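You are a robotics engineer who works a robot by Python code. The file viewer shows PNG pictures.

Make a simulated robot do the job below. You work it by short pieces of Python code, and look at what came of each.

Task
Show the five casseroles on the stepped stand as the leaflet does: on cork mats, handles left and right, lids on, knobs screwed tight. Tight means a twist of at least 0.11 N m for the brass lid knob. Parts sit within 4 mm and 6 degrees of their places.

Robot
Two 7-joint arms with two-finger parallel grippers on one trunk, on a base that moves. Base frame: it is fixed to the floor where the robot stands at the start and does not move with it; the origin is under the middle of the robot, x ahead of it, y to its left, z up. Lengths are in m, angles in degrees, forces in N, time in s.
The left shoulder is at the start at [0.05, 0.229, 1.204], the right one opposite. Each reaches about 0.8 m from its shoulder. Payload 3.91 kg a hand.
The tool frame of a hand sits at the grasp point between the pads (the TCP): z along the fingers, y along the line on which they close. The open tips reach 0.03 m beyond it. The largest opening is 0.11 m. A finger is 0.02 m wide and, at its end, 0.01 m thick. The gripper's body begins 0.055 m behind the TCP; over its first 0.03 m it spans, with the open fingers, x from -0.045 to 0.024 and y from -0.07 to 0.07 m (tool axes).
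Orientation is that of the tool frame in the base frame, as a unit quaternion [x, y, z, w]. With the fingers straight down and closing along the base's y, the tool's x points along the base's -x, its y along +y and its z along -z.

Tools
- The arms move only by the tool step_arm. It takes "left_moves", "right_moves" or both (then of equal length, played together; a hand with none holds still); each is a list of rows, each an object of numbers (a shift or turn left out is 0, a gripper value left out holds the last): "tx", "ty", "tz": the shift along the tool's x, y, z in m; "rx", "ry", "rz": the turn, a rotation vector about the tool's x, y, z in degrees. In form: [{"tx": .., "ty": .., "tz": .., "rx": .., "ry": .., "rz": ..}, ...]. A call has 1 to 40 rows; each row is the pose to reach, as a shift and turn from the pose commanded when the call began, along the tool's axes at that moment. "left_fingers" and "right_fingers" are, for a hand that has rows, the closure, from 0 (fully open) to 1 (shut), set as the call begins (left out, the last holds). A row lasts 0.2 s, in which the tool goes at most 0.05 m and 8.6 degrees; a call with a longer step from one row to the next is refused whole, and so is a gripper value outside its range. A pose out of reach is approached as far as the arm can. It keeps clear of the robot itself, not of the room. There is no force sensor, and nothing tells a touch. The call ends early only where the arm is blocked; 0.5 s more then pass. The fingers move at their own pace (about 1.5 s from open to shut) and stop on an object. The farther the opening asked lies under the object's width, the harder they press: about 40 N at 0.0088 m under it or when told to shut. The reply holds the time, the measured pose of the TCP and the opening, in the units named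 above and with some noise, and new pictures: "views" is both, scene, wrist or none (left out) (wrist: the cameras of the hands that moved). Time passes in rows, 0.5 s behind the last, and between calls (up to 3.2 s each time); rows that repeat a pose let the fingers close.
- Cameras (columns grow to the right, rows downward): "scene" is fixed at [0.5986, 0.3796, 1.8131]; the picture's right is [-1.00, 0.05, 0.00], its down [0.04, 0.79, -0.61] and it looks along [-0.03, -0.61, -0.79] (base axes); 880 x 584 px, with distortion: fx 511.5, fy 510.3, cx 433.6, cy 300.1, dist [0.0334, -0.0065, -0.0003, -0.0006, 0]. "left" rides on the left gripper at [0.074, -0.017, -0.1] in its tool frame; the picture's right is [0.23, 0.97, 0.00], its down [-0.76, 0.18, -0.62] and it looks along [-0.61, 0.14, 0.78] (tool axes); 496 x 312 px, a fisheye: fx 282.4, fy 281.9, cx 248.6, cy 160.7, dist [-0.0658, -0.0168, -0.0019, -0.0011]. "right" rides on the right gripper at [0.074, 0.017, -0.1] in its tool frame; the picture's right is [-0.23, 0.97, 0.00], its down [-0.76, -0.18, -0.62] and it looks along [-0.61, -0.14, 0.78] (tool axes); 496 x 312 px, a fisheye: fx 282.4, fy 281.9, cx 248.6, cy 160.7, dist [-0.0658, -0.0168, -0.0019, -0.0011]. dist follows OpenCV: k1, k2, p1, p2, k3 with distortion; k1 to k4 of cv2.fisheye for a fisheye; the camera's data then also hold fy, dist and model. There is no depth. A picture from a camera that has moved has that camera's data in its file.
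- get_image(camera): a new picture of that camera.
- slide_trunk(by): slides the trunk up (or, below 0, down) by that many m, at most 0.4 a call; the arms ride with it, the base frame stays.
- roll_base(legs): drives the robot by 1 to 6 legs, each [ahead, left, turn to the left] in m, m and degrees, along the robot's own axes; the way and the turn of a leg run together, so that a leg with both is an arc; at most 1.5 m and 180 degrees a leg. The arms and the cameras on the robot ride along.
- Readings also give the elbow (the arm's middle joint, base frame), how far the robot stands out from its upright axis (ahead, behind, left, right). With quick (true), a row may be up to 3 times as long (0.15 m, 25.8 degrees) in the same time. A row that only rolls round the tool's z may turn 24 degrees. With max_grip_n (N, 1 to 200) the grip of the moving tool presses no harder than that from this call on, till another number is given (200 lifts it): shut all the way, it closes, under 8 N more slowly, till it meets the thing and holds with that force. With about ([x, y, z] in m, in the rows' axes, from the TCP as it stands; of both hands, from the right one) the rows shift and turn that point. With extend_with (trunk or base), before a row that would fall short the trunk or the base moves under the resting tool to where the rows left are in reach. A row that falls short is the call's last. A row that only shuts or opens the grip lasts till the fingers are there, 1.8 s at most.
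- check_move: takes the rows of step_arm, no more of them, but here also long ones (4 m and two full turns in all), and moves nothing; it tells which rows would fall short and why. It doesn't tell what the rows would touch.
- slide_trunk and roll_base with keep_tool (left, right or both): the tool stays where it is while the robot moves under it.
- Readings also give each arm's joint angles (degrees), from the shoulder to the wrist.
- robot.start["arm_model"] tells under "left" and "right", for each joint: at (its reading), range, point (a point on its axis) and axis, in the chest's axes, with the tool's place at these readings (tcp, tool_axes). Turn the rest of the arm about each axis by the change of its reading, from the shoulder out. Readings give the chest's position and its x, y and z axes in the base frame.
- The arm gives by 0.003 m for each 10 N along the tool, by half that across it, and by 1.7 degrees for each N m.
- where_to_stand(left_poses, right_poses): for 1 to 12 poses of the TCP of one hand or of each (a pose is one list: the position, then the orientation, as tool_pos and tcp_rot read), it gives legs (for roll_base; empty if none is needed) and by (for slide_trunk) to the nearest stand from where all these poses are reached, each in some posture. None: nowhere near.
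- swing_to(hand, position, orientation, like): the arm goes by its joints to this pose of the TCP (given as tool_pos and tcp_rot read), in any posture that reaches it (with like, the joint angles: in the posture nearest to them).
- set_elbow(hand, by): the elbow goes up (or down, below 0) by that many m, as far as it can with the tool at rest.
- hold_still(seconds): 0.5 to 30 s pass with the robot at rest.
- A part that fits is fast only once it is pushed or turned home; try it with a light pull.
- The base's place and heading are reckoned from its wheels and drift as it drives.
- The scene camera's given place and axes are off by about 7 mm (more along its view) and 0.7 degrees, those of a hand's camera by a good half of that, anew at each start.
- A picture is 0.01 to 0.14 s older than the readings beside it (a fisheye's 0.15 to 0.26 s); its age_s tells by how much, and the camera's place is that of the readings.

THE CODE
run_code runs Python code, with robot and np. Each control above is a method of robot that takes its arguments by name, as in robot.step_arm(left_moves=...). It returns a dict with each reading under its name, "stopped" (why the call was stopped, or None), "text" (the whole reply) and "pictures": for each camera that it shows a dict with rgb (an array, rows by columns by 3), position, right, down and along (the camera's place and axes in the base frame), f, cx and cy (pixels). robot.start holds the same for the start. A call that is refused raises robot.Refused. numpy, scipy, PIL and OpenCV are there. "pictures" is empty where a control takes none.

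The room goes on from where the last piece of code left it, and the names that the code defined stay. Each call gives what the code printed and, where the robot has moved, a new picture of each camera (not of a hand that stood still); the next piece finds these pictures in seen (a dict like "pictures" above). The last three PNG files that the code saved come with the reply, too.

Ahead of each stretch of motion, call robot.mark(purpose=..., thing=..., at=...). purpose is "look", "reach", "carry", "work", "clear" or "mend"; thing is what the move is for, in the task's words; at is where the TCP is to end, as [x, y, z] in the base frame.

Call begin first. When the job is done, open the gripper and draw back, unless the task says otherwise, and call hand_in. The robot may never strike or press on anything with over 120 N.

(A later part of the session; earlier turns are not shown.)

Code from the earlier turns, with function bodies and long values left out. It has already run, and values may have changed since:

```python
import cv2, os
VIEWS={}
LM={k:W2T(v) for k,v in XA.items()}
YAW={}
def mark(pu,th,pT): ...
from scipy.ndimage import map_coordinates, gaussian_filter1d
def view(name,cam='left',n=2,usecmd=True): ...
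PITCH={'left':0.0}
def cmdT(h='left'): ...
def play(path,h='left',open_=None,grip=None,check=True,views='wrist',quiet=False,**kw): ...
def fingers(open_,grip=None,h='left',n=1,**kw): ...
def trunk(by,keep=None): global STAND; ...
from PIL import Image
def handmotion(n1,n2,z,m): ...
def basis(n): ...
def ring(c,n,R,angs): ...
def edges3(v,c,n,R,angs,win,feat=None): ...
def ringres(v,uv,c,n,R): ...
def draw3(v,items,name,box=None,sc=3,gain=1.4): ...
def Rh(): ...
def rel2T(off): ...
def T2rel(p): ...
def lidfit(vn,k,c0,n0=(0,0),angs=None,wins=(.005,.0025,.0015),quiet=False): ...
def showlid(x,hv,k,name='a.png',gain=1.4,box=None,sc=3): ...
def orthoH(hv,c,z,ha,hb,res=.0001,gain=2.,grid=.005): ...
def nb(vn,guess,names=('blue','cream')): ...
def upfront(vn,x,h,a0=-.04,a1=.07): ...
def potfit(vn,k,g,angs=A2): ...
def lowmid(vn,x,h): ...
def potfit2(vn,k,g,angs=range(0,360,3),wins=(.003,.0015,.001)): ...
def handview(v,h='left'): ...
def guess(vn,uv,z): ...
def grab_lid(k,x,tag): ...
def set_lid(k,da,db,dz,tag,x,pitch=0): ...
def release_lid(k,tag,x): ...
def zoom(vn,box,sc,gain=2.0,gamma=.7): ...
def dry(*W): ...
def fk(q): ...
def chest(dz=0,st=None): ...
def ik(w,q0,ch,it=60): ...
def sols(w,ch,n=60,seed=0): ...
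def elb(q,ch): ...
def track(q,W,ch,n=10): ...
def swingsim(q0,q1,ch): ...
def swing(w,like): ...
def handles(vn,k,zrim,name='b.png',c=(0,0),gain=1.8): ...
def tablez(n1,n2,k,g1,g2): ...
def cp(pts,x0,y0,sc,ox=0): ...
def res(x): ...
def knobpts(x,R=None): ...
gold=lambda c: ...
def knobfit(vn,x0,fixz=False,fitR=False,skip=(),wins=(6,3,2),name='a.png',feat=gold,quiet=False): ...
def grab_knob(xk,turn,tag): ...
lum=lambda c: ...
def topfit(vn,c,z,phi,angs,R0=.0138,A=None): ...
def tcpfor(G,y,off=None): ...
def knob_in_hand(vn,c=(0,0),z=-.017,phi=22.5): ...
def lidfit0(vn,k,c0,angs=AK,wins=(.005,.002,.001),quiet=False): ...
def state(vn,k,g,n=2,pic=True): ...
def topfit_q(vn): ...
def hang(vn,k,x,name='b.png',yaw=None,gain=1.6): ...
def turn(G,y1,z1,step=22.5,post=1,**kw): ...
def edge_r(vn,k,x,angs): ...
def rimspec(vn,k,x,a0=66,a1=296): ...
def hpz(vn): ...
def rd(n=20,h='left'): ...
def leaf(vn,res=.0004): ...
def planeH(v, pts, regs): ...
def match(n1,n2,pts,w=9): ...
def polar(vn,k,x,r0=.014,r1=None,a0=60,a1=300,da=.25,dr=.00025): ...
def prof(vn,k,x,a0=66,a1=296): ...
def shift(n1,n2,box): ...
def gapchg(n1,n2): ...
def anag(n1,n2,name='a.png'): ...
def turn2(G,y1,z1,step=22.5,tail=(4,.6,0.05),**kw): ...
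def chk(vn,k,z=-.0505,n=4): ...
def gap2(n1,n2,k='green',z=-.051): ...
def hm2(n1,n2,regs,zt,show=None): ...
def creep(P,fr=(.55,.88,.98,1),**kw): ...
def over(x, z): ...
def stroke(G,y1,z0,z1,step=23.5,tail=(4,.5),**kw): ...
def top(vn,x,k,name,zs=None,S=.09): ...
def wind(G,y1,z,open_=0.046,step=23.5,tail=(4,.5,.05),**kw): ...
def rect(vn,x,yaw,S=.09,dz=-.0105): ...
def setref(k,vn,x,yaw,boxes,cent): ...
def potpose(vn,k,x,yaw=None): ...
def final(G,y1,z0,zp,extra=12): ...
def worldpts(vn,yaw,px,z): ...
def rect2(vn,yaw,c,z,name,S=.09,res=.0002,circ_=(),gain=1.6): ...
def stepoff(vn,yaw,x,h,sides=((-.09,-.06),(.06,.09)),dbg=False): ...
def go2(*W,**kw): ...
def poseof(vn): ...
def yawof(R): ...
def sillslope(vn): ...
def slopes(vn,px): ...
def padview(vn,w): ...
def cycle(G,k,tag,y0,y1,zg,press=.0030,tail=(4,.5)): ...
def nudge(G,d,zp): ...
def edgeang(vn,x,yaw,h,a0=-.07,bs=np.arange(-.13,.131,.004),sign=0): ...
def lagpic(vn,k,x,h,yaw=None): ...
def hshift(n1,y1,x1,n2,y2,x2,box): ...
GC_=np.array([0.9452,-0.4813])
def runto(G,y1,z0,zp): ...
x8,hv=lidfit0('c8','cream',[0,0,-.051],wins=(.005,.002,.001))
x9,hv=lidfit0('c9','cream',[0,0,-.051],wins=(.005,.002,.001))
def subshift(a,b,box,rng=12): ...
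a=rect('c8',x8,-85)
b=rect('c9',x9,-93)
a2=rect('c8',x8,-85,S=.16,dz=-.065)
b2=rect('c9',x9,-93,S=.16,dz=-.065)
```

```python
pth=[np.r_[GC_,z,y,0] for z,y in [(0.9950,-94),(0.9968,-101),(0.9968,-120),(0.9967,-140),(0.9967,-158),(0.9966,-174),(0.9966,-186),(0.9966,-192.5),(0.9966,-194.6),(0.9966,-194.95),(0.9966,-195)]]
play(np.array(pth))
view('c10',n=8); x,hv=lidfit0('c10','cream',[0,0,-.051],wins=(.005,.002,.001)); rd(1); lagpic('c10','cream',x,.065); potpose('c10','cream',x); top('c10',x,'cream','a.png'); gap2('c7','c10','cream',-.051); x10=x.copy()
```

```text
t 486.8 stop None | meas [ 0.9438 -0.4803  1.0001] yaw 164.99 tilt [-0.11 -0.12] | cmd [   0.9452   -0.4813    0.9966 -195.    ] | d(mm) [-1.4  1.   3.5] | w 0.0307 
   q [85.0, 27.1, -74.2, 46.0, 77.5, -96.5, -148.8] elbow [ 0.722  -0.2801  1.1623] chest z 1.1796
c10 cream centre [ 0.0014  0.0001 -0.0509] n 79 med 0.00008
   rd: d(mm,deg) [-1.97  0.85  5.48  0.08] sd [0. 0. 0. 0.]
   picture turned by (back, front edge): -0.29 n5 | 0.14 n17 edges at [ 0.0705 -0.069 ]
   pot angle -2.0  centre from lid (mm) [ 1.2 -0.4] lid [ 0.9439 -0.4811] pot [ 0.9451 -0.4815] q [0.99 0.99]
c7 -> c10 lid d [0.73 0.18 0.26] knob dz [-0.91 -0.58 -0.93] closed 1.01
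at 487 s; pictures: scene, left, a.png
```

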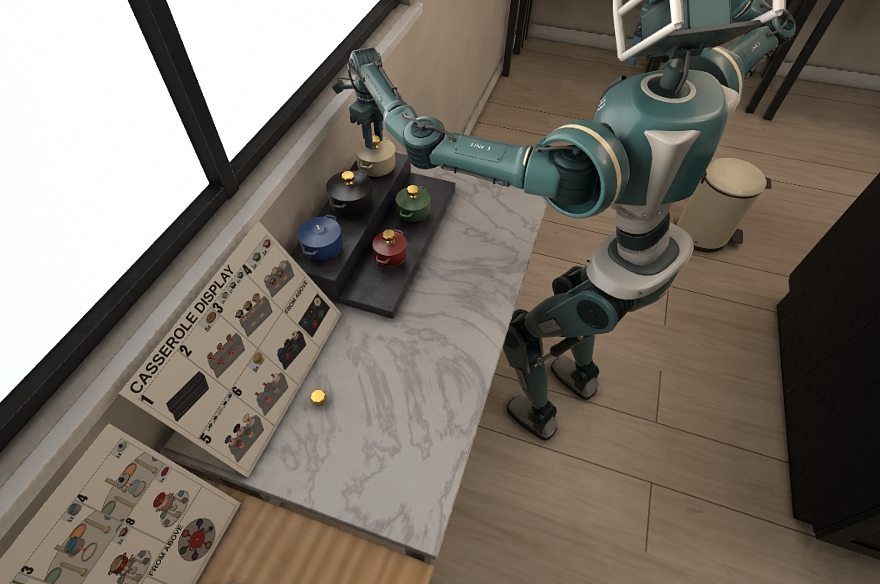

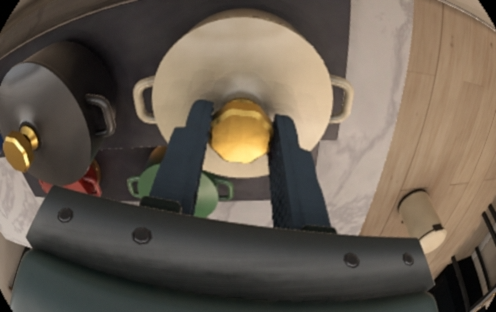

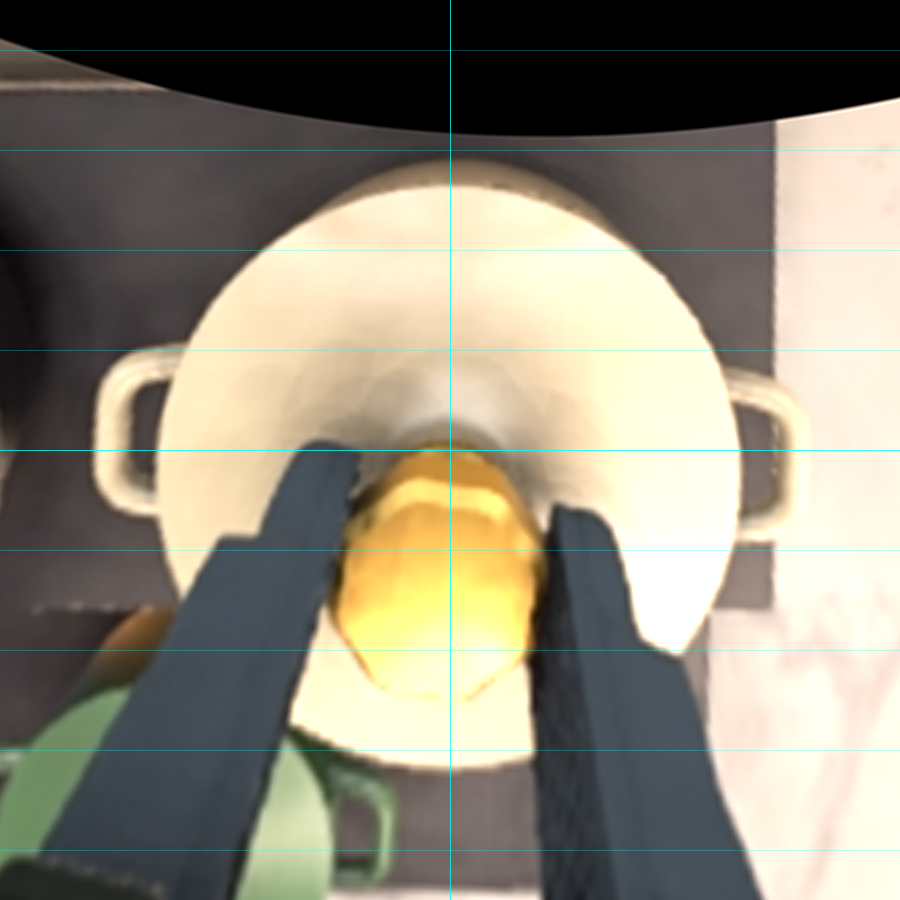

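```python
play(np.array([np.r_[GC_,z,y,0] for z,y in [(0.9936,-195.2),(0.9916,-196.2),(0.9912,-198.2),(0.9912,-199.6),(0.9912,-199.95),(0.9912,-200)]]))
view('c11',n=8); x11,hv=lidfit0('c11','cream',[0,0,-.051],wins=(.005,.002,.001)); rd(1); lagpic('c11','cream',x11,.065); potpose('c11','cream',x11); top('c11',x11,'cream','a.png')
def relrot(n1,y1,x1,n2,y2,x2,h,boxes):
    a=rect(n1,x1,y1,S=.16,dz=-h); b=rect(n2,x2,y2,S=.16,dz=-h); return [subshift(a,b,bx,20) for bx in boxes],a,b
o,a,b=relrot('c10',-195,x10,'c11',-200,x11,.065,[(1160,1090,1260,1190)]); print(o)
Image.fromarray(np.clip(np.dstack([a.mean(2),b.mean(2),b.mean(2)])*1.5,0,255).astype(np.uint8)).resize((1100,1100)).save('b.png')
```

```text
t 488.2 stop None | meas [ 0.9434 -0.4804  1.    ] yaw 160.10 tilt [0.34 0.01] | cmd [   0.9452   -0.4813    0.9912 -200.    ] | d(mm) [-1.8  0.9  8.8] | w 0.0307 
   q [86.0, 27.5, -77.0, 46.4, 79.5, -95.4, -153.2] elbow [ 0.7264 -0.2753  1.1617] chest z 1.1801
c11 cream centre [ 0.0015  0.0001 -0.0508] n 75 med 0.00009
   rd: d(mm,deg) [-1.05  1.23  9.28  0.19] sd [0. 0. 0. 0.]
   picture turned by (back, front edge): -0.49 n10 | -0.09 n14 edges at [ 0.0723 -0.0696]
   pot angle -2.9  centre from lid (mm) [ 1.1 -0.6] lid [ 0.9437 -0.4809] pot [ 0.9448 -0.4815] q [0.98 0.98]
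[array([-0.09,  4.61,  1.  ])]
at 488 s; pictures: scene, left, a.png, b.png
```

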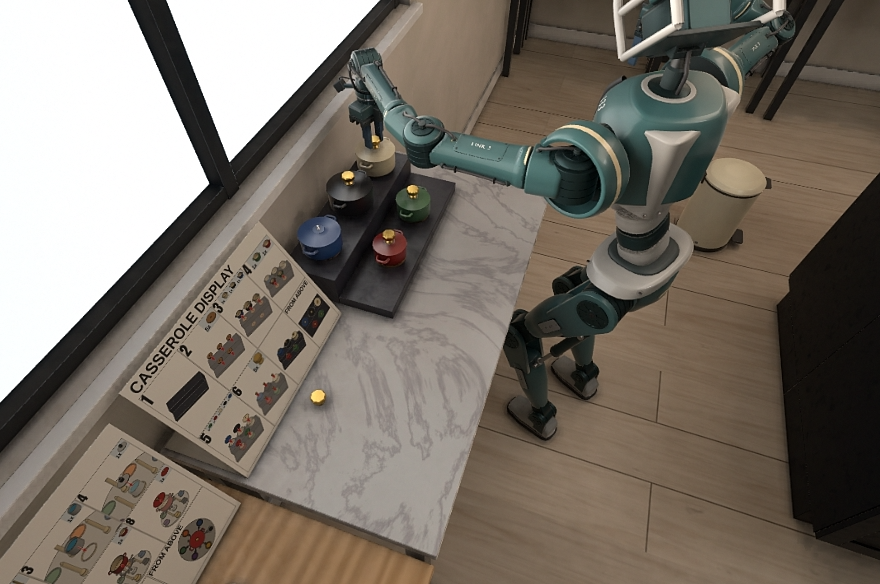

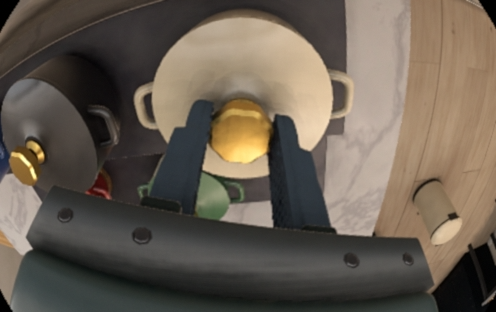

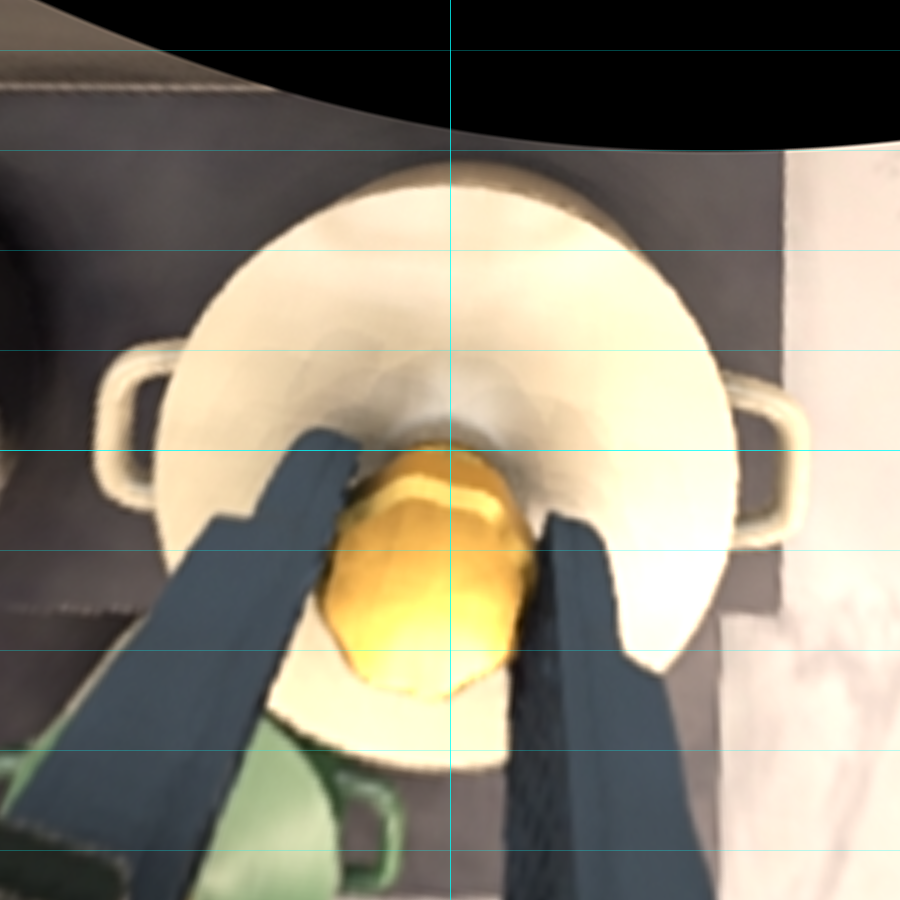

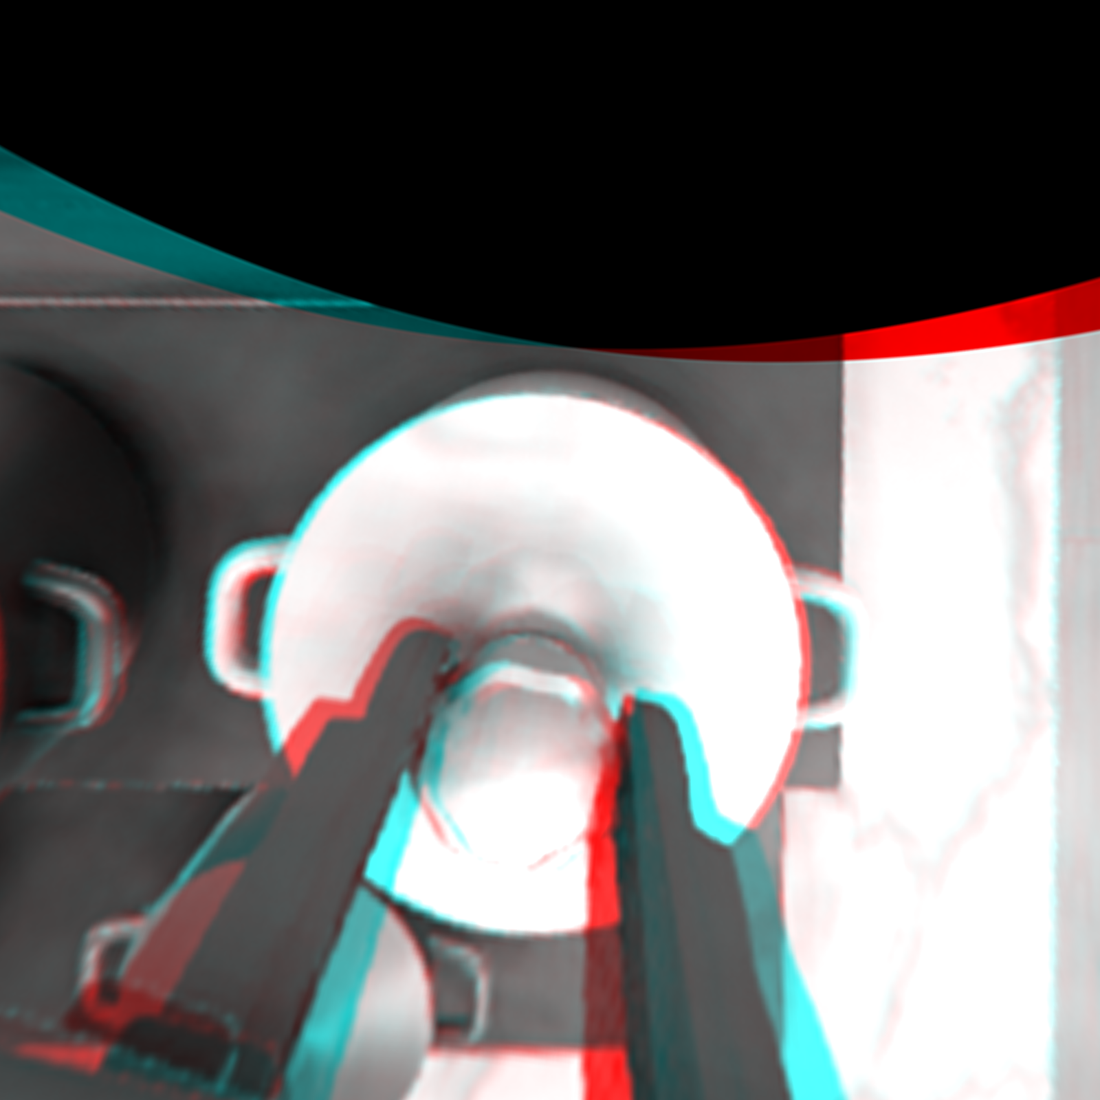

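```python
def spec(vn,k,x,Ns=np.arange(20,100)):
    A,e,w,im=prof(vn,k,x,60,300); ww=np.clip((w-40)/60,0,1); e=np.clip(e,-.00018,.00018); ww=ww*(gaussian_filter1d(abs(e),8)<.00012)
    return np.array([(e*ww*np.exp(-1j*n*np.radians(A))).sum()/ww.sum()*2 for n in Ns]),e*ww,im
Ns=np.arange(20,100); Sx={}; E={}
for vn in ['c1','c2','c3','c4','c5a','c5','c6a','c6','c7a','c7','c8','c9','c10','c11']:
    xx,_=lidfit0(vn,'cream',[0,0,{'c1':-.069,'c2':-.064}.get(vn,-.053)],quiet=True,wins=(.006,.003,.001,.001)); F,e,im=spec(vn,'cream',xx); Sx[vn]=F; E[vn]=e; i=list(Ns).index(48)
    print(vn,'amp48 %.0f ph %.0f'%(abs(F[i])*1e6,np.degrees(np.angle(F[i]))),'noise %.0f'%(np.median(abs(F))*1e6),'best N',Ns[np.argmax(abs(F))])
P_=np.mean([abs(F)**2 for F in Sx.values()],0)**.5*1e6; print(np.round(P_).astype(int))
print(np.round(np.corrcoef([E[v] for v in ['c8','c9','c10','c11']]),2))
```

```text
c1 amp48 33 ph -30 noise 9 best N 48
c2 amp48 51 ph -30 noise 8 best N 48
c3 amp48 37 ph 7 noise 10 best N 48
c4 amp48 28 ph 151 noise 10 best N 34
c5a amp48 45 ph 158 noise 11 best N 48
c5 amp48 33 ph -112 noise 10 best N 48
c6a amp48 58 ph 168 noise 9 best N 48
c6 amp48 32 ph -58 noise 10 best N 33
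c7a amp48 32 ph 174 noise 9 best N 48
c7 amp48 30 ph -78 noise 9 best N 28
c8 amp48 51 ph 100 noise 10 best N 48
c9 amp48 33 ph 108 noise 12 best N 31
c10 amp48 30 ph -108 noise 11 best N 26
c11 amp48 33 ph 73 noise 10 best N 48
[11 14 13 13 14 17 21 20 22 13 14 14 14 17 16 12 13 16 12 16 15 12 18 15 15 12 13 20 39 23 13 12 13 12 11 12 14 12 12 14 11 14 11 12 10 10 12 14 13
 12 12 10 10 11  9  7  9 10 10 10 12 10  8 10  9  8  6  9  9  8  8  5  8  7  9 10 11 10  7  5]
[[1.   0.48 0.09 0.19]
 [0.48 1.   0.1  0.05]
 [0.09 0.1  1.   0.2 ]
 [0.19 0.05 0.2  1.  ]]
at 488 s; pictures: none, as the robot has not moved
```

```python
def p48(vn,k,x):
    F,e,im=spec(vn,k,x,np.array([48])); print('   rim facets: amp %.0f phase %.0f'%(abs(F[0])*1e6,np.degrees(np.angle(F[0])))); return np.degrees(np.angle(F[0]))
play(np.array([np.r_[GC_,0.9912,y,0] for y in (-206,-210.4,-211.15,-211.25)]))
view('c12',n=8); x12,hv=lidfit0('c12','cream',[0,0,-.051],wins=(.005,.002,.001)); rd(1); lagpic('c12','cream',x12,.065); potpose('c12','cream',x12); top('c12',x12,'cream','a.png'); p48('c11','cream',x11); p48('c12','cream',x12); print(VIEWS['c12']['age_s'])
```

```text
t 489.2 stop None | meas [ 0.9438 -0.4805  0.9999] yaw 148.92 tilt [ 0.44 -0.26] | cmd [   0.9452   -0.4813    0.9912 -211.25  ] | d(mm) [-1.4  0.8  8.7] | w 0.0307 
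   q [85.8, 27.6, -76.8, 46.6, 79.4, -95.1, -164.3] elbow [ 0.7246 -0.2738  1.1635] chest z 1.1801
c12 cream centre [ 0.0016  0.0001 -0.0507] n 75 med 0.00007
   rd: d(mm,deg) [-1.48  2.11  9.59  0.29] sd [0. 0. 0. 0.]
   picture turned by (back, front edge): -0.26 n19 | -0.25 n7 edges at [ 0.0699 -0.0703]
   pot angle -6.3  centre from lid (mm) [ 1.1 -0.2] lid [ 0.9438 -0.4806] pot [ 0.9449 -0.4808] q [0.93 0.81]
   rim facets: amp 33 phase 73
   rim facets: amp 8 phase 126
0.184
at 489 s; pictures: scene, left, a.png
```

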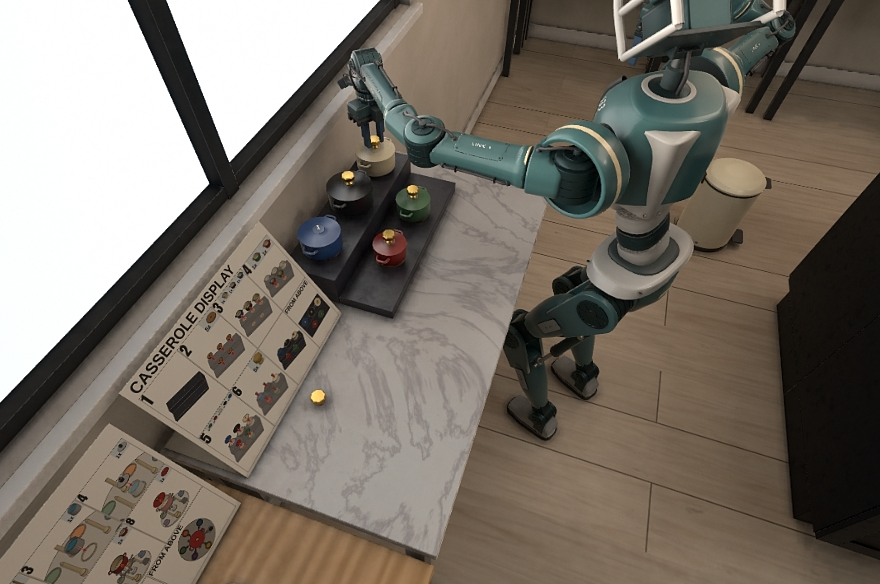

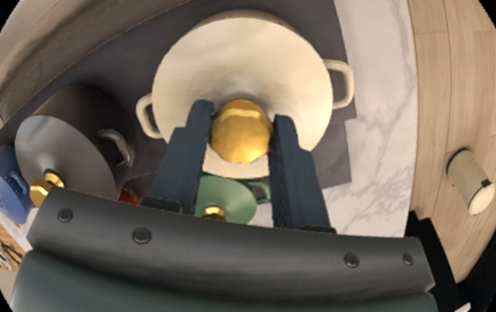

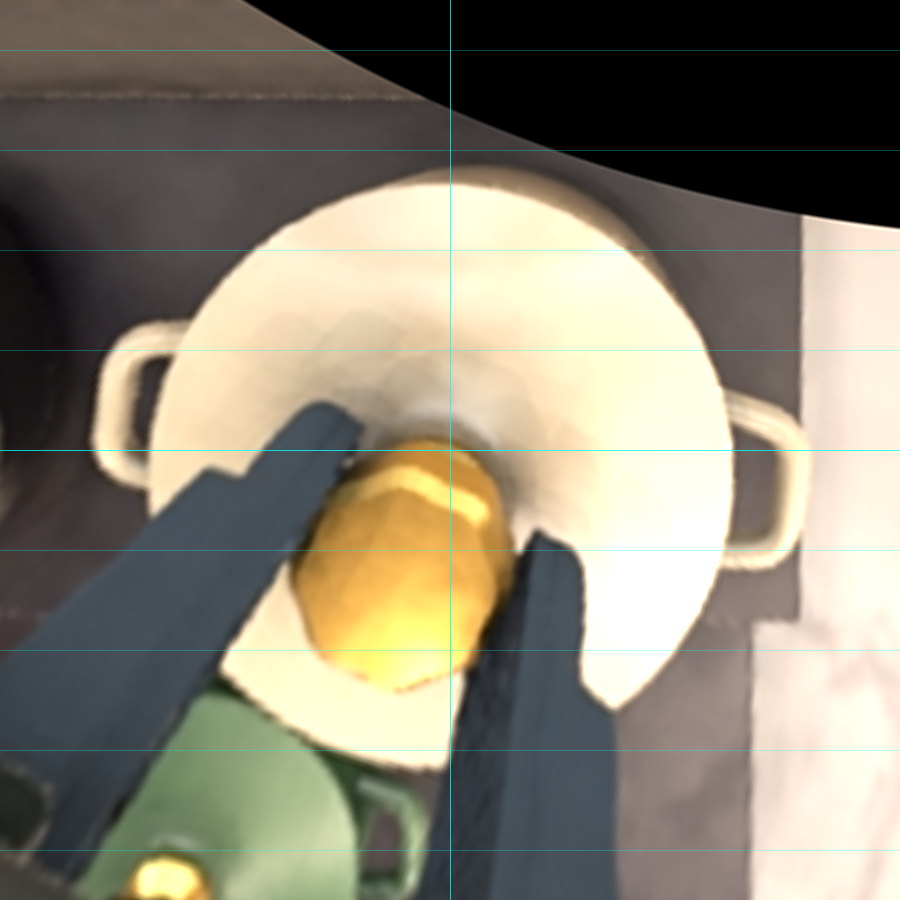

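```python
mark('clear','brass lid knob on the cream lid',np.r_[GC_,0.998])
c=cmdT(); play(np.array([np.r_[GC_,z,c[3],0] for z in (0.9950,0.9978,0.9982,0.9983)]),open_=0.056)
view('c13',n=8); x13,hv=lidfit0('c13','cream',[0,0,-.051],wins=(.005,.002,.001)); rd(1); lagpic('c13','cream',x13,.065); potpose('c13','cream',x13); top('c13',x13,'cream','a.png')
a=rect('c12',x12,-211.25,S=.16,dz=-.065); b=rect('c13',x13,-211.25,S=.16,dz=-.065)
print([subshift(a,b,bx,20) for bx in [(1160,1090,1260,1190),(1160,520,1260,620),(60,1100,260,1190),(1400,700,1580,1000)]])
Image.fromarray(np.clip(np.dstack([a.mean(2),b.mean(2),b.mean(2)])*1.5,0,255).astype(np.uint8)).resize((1100,1100)).save('b.png')
```

```text
t 490.2 stop None | meas [ 0.9453 -0.4796  1.0008] yaw 148.76 tilt [-0.11  0.01] | cmd [   0.9452   -0.4813    0.9983 -211.25  ] | d(mm) [0.1 1.7 2.5] | w 0.0556 
   q [86.0, 27.3, -76.7, 45.9, 79.5, -95.7, -164.7] elbow [ 0.7268 -0.2734  1.1633] chest z 1.1795
c13 cream centre [ 0.0015  0.001  -0.0494] n 71 med 0.00010
   rd: d(mm,deg) [-0.79  2.05  2.54  0.12] sd [0. 0. 0. 0.]
   picture turned by (back, front edge): -0.02 n21 | 0.05 n10 edges at [ 0.0702 -0.0692]
   pot angle -6.5  centre from lid (mm) [ 1.5 -0.8] lid [ 0.9435 -0.4814] pot [ 0.945  -0.4822] q [0.7  0.83]
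[array([ 2.37, -6.76,  0.99]), array([ 1.95, -1.16,  1.  ]), array([-20.  ,  -5.53,   0.06]), array([ -1.43, -10.16,   0.99])]
at 490 s; pictures: scene, left, a.png, b.png
```

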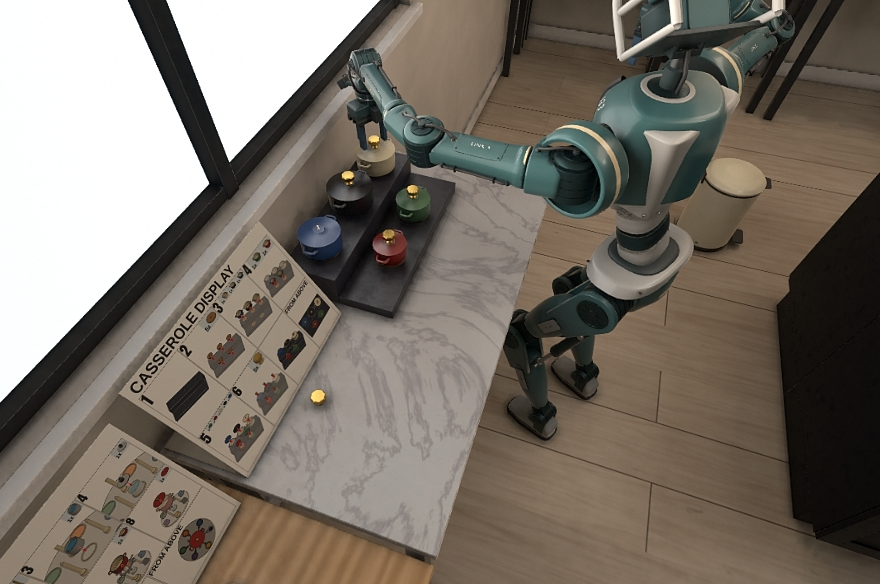

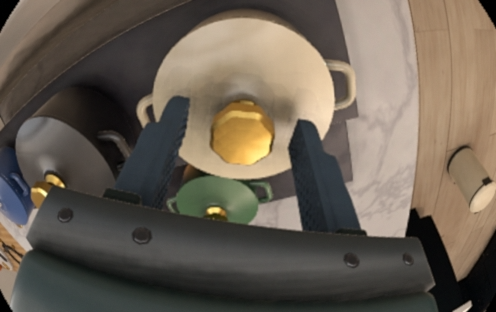

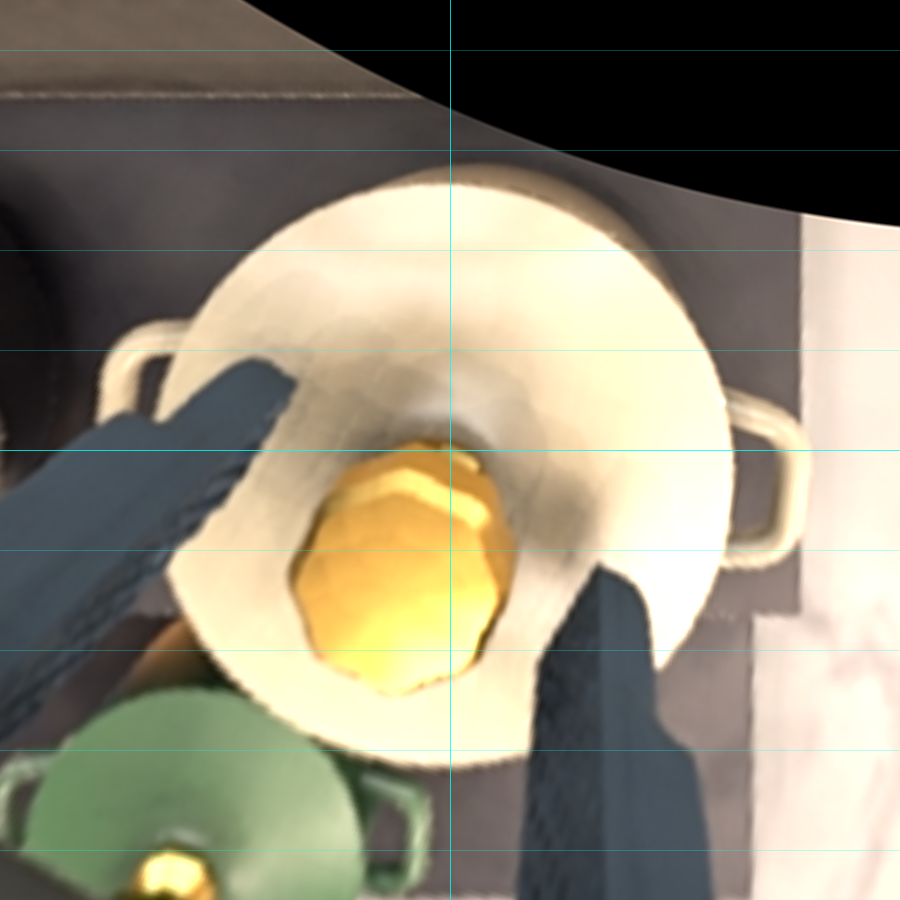

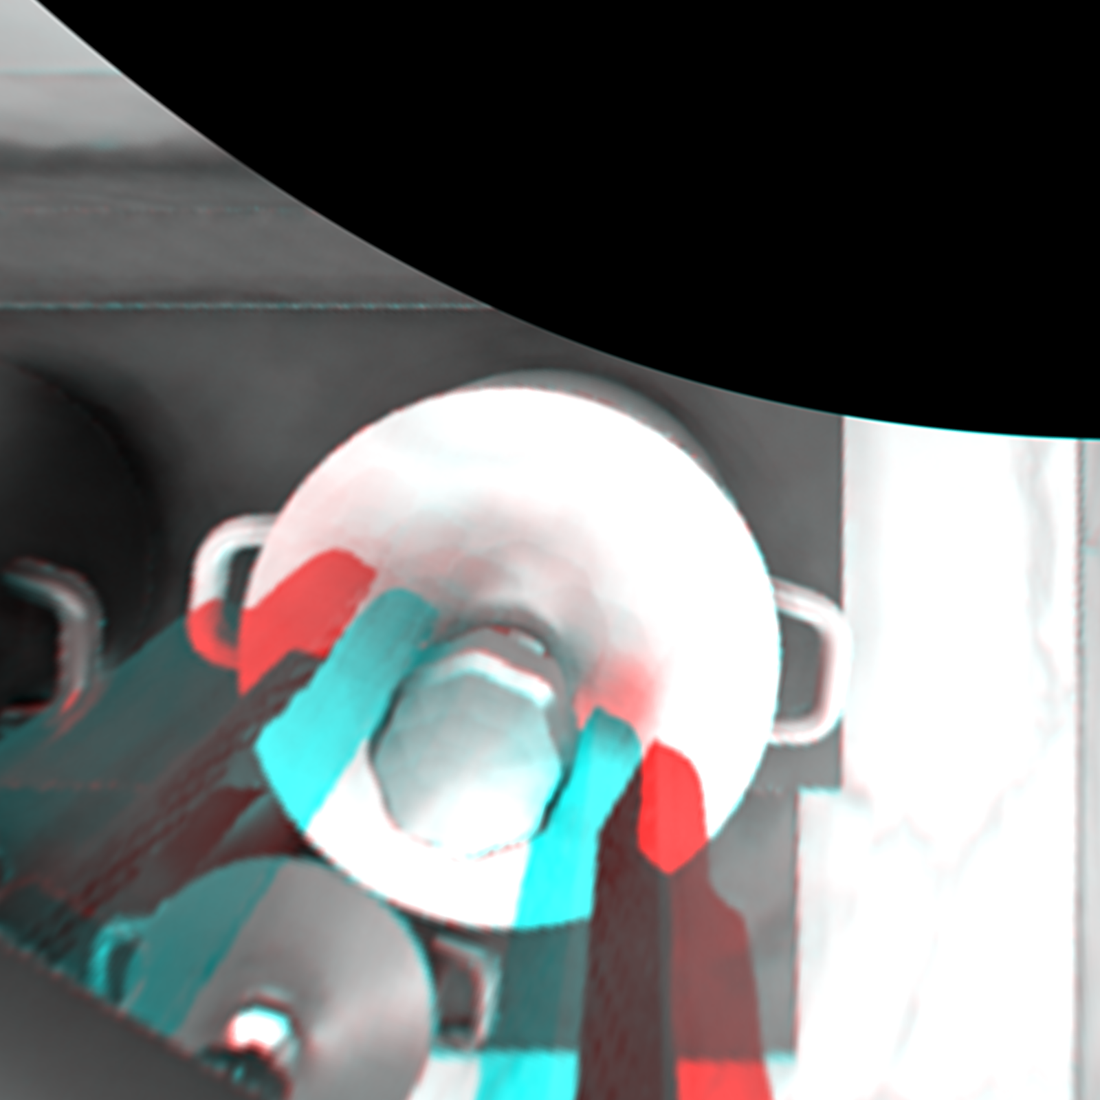

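```python
PCc=np.array([0.945,-0.4823]); RH=0.0640
def hpos(C,ang,r=RH): return C+r*np.array([np.cos(np.radians(-90+ang)),np.sin(np.radians(-90+ang))])
H0=hpos(PCc,-6.3); mark('mend','handle of the cream casserole',np.r_[H0,0.963])
c=cmdT(); pth=[np.r_[GC_,0.9990,y,0] for y in (-205,-184,-161,-138,-116)]
for f,y,z in [(.08,-108,.9995),(.3,-101,.9995),(.6,-97.5,.999),(.85,-96.5,.997),(.97,-96.3,.993),(1,-96.3,.9905),(1,-96.3,.9901),(1,-96.3,.990)]: pth.append(np.r_[GC_+(H0-GC_)*f,z,y,0])
play(np.array(pth))
view('c14',n=8); hv=handview(VIEWS['c14']); rd(1)
rect2('c14',-96.3,[0,0],-.0505,'a.png',S=.06,res=.00015,gain=1.3)
Image.fromarray(cv2.resize(VIEWS['c14']['rgb'],None,fx=3,fy=3,interpolation=cv2.INTER_CUBIC)).save('b.png')
```

```text
t 492.9 stop None | meas [ 0.9391 -0.5439  0.9917] yaw -96.37 tilt [-0.16 -0.02] | cmd [  0.938   -0.5459   0.99   -96.3   ] | d(mm) [1.1 2.  1.7] | w 0.0556 
   q [85.7, 13.3, -71.8, 29.8, 73.0, -94.8, -52.7] elbow [ 0.7071 -0.3517  1.1619] chest z 1.1794
   rd: d(mm,deg) [ 2.48  0.73  2.15 -0.09] sd [0. 0. 0. 0.]
at 493 s; pictures: scene, left, a.png, b.png
```

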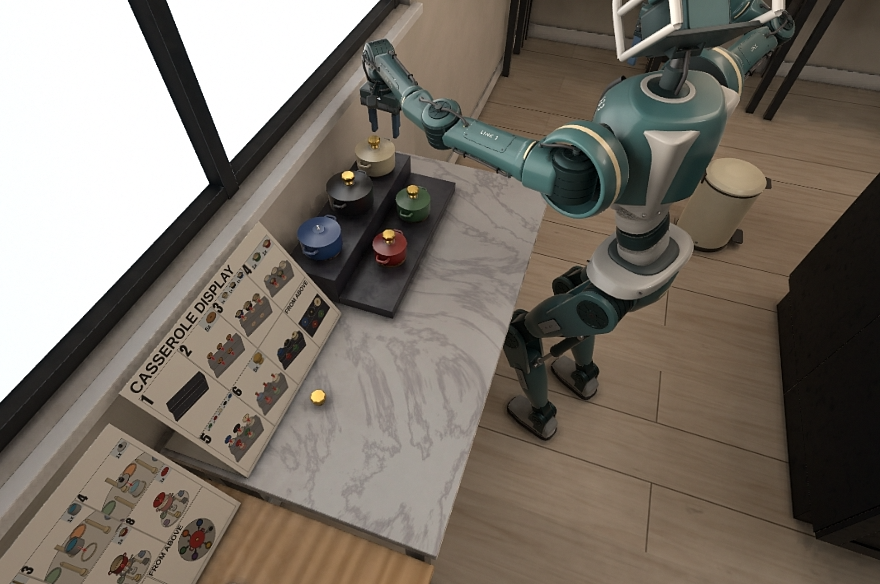

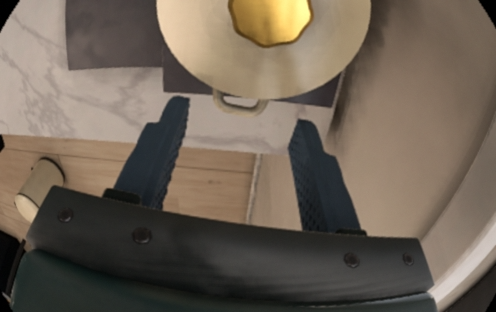

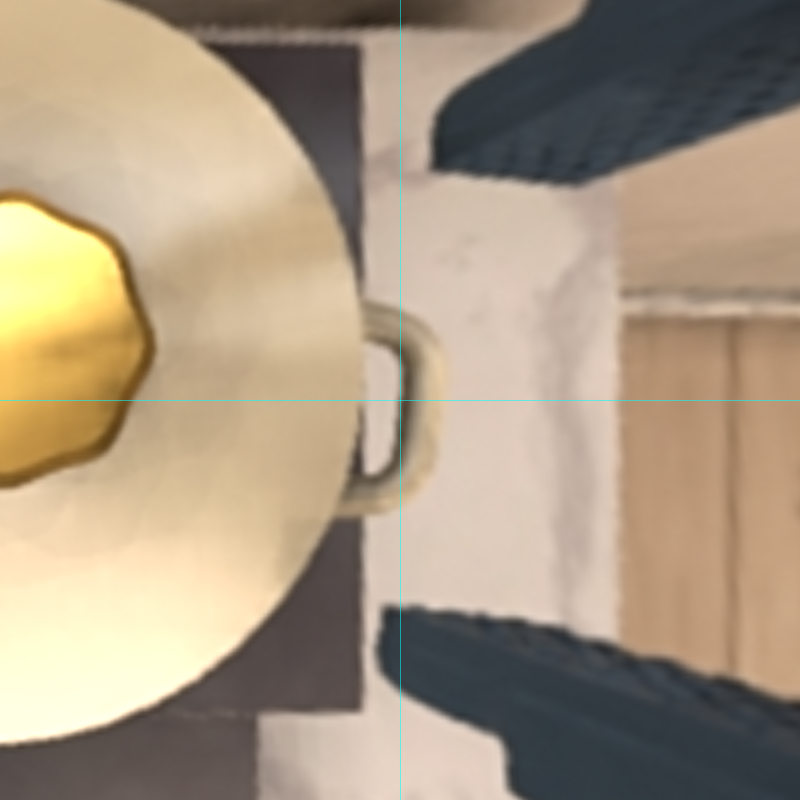

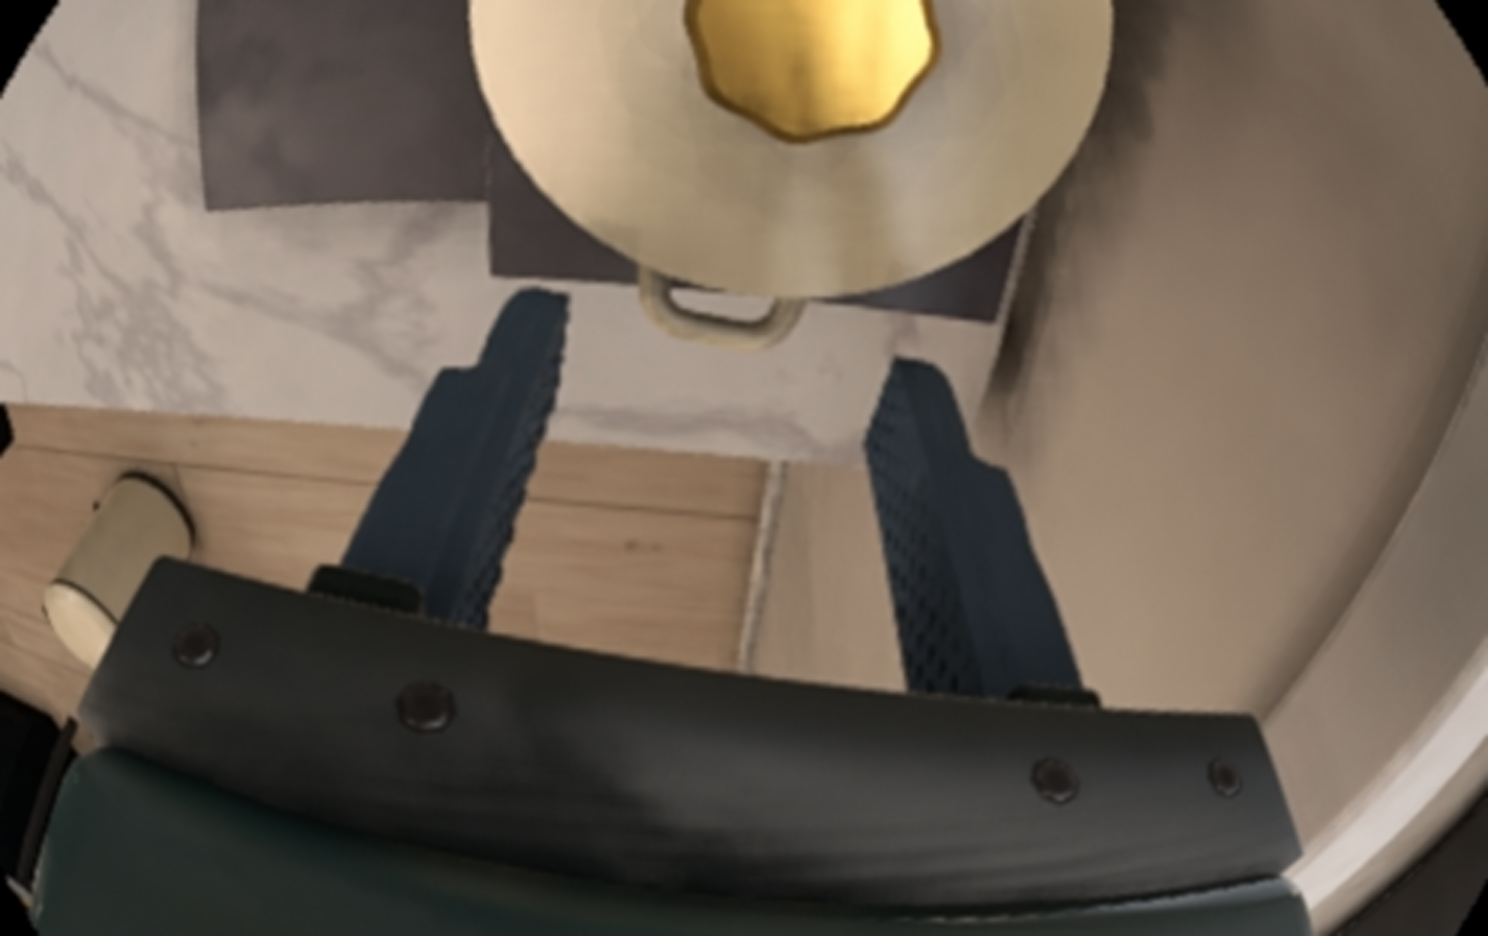

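```python
x14,_=lidfit0('c14','cream',[-.064,0,-.0415],angs=range(-100,101,3),wins=(.005,.002,.001))
c=cmdT(); H1=c[:2]+[-.0020,.0008]
go2(np.r_[H1,0.975,-96.3],np.r_[H1,0.9635,-96.3],blend=.005)
fingers(0.0,30)
view('c15',n=8); x15,hv=lidfit0('c15','cream',[-.063,0,-.015],angs=range(-110,111,3),wins=(.005,.002,.001)); showlid(x15,hv,'cream',gain=1.2); rect2('c15',-96.3,x15,x15[2]-.065,'b.png',S=.12,res=.0003,gain=1.5)
```

```text
c14 cream centre [-0.0638 -0.0015 -0.0424] n 54 med 0.00005
t 494.2 stop None | meas [ 0.9343 -0.5428  0.9648] yaw -96.37 tilt [-0.16 -0.02] | cmd [  0.936   -0.5451   0.9635 -96.3   ] | d(mm) [-1.7  2.3  1.3] | w 0.0556 
   q [82.8, 14.2, -71.6, 31.9, 72.3, -92.7, -51.6] elbow [ 0.7109 -0.3445  1.1446] chest z 1.1794
t 495.4 stop None | meas [ 0.9345 -0.5428  0.9649] yaw -96.37 tilt [-0.07 -0.09] | cmd [  0.936   -0.5451   0.9635 -96.3   ] | d(mm) [-1.4  2.3  1.4] | w 0.0346 
   q [82.8, 14.1, -71.6, 31.8, 72.3, -92.7, -51.7] elbow [ 0.7109 -0.3445  1.1446] chest z 1.1794
c15 cream centre [-0.0633  0.0008 -0.0152] n 64 med 0.00006
at 495 s; pictures: scene, left, a.png, b.png
```

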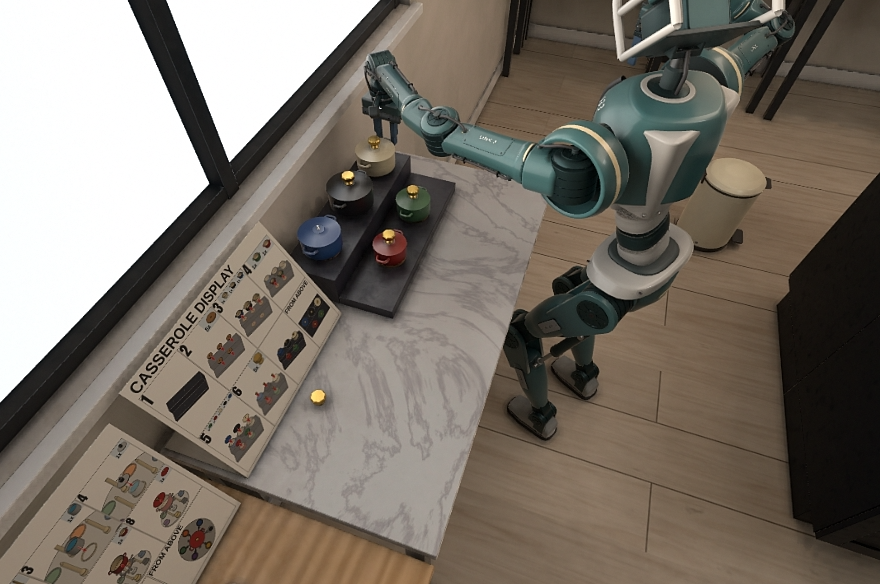

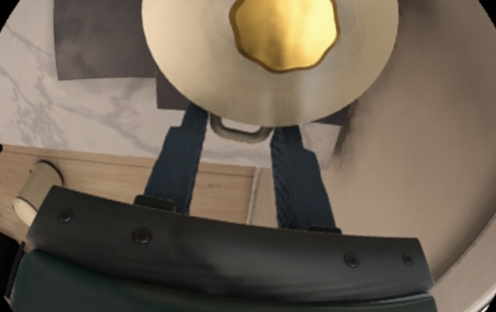

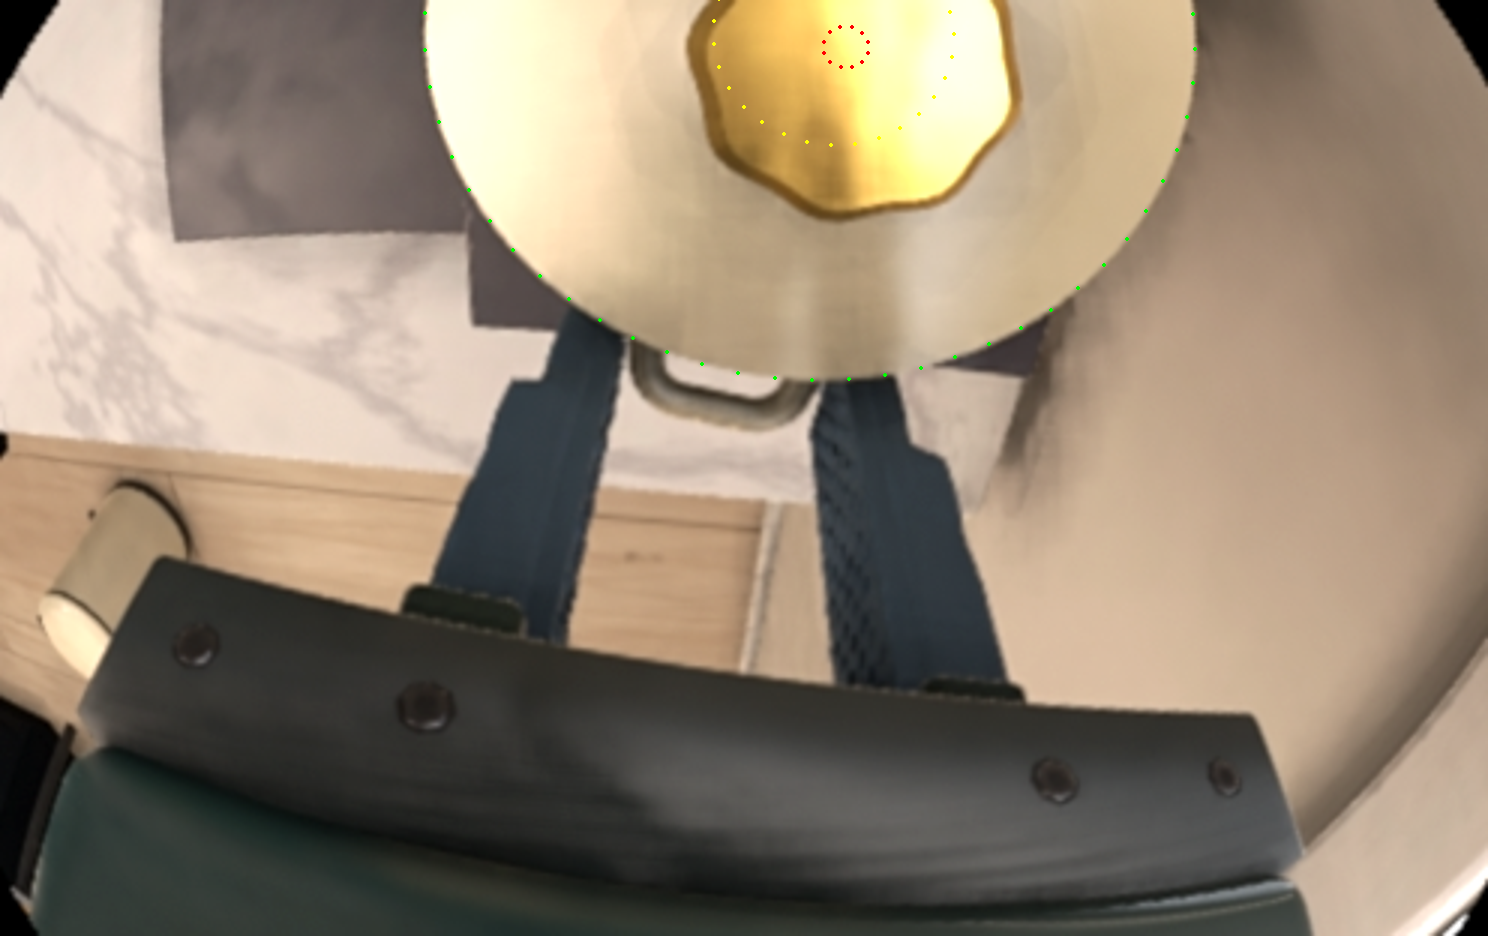

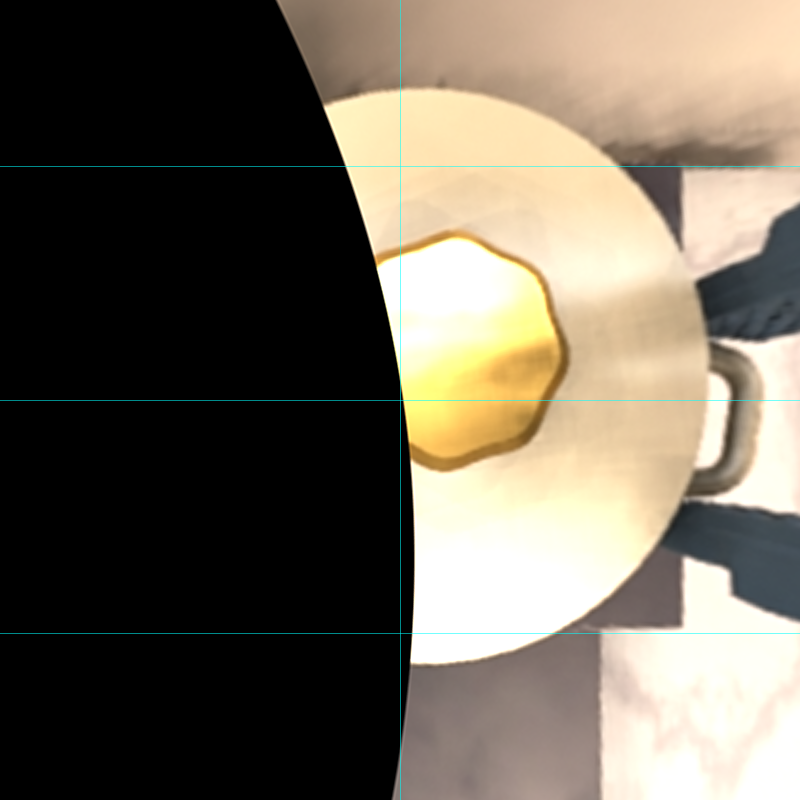

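```python
import inspect
print(LM)
print(cmdT())
```

```text
{'pinLL': array([ 0.8068, -0.2295,  0.8325]), 'pinLR': array([ 0.8064, -0.4002,  0.8324]), 'stud_cream': array([ 0.531 , -0.3574,  0.821 ]), 'stud_green': array([ 0.5362, -0.2329,  0.8216]), 'stud_blue': array([ 0.5199, -0.0942,  0.823 ]), 'stud_red': array([0.5289, 0.0277, 0.8232]), 'stud_black': array([0.5348, 0.1729, 0.8216]), 'mat1': array([0.5486, 0.304 , 0.8044]), 'mat2': array([0.6666, 0.3364, 0.8043]), 'mat3': array([0.7905, 0.2708, 0.8044]), 'mat4': array([0.7924, 0.0955, 0.8045]), 'knob1': array([ 0.5022, -0.6152,  0.8192]), 'knob2': array([ 0.5467, -0.518 ,  0.8192]), 'knob3': array([ 0.6433, -0.6505,  0.8192]), 'knob4': array([ 0.8676, -0.6191,  0.8192]), 'knob5': array([0.8051, 0.1892, 0.8192]), 'tabNR': array([ 0.4691, -0.6847,  0.7943]), 'tabNL': array([0.4688, 0.396 , 0.7944]), 'standNL': array([ 0.7375, -0.0647,  0.8264]), 'pinUL': array([ 0.9472, -0.1496,  0.8924]), 'pinUM': array([ 0.9469, -0.3152,  0.892 ]), 'pinUR': array([ 0.9463, -0.4806,  0.8923]), 'standNR': array([ 0.7365, -0.5629,  0.8263]), 'upNL': array([ 0.8786, -0.0662,  0.8861]), 'upNR': array([ 0.8776, -0.5633,  0.8861]), 'upFR': array([ 1.015 , -0.5636,  0.8861]), 'mat5': array([ 0.9985, -0.6232,  0.8044]), 'pot_black': array([ 0.6635, -0.5144,  0.8497]), 'pot_cream': array([0.6621, 0.0057, 0.8481]), 'pot_blue': array([ 0.6675, -0.3348,  0.8436]), 'pot_red': array([ 0.6673, -0.1645,  0.8366]), 'pot_green': array([0.6692, 0.1931, 0.84  ]), 'mUL': array([ 0.9472, -0.1496,  0.8944]), 'mUM': array([ 0.9469, -0.3152,  0.894 ]), 'mUR': array([ 0.9463, -0.4806,  0.8943]), 'mLL': array([ 0.8068, -0.2295,  0.8345]), 'mLR': array([ 0.8064, -0.4002,  0.8344])}
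[  0.936   -0.5451   0.9635 -96.3   ]
at 495 s; pictures: none, as the robot has not moved
```

```python
print(RH, x15, PITCH, YAW)
view('c16',n=3)
x16,hv=lidfit0('c16','cream',[-.063,0,-.015],angs=range(-110,111,3))
rect2('c16',cmdT()[3],x16,x16[2]-.065,'a.png',S=.11,res=.00025)
top('c16',x16,'cream','b.png')
Image.fromarray(np.clip(VIEWS['c16']['f32']*1.3,0,255).astype(np.uint8)).resize((992,624),Image.LANCZOS).save('c.png')
rd(3)
```

```text
0.064 [-0.0633  0.0008 -0.0152  0.      0.    ] {'left': np.float64(0.0)} {'left': np.float64(-96.3)}
c16 cream centre [-0.0633  0.0008 -0.0152] n 64 med 0.00006
   rd: d(mm,deg) [ 0.23  0.3   1.97 -0.09] sd [0. 0. 0. 0.]
at 495 s; pictures: a.png, b.png, c.png
```

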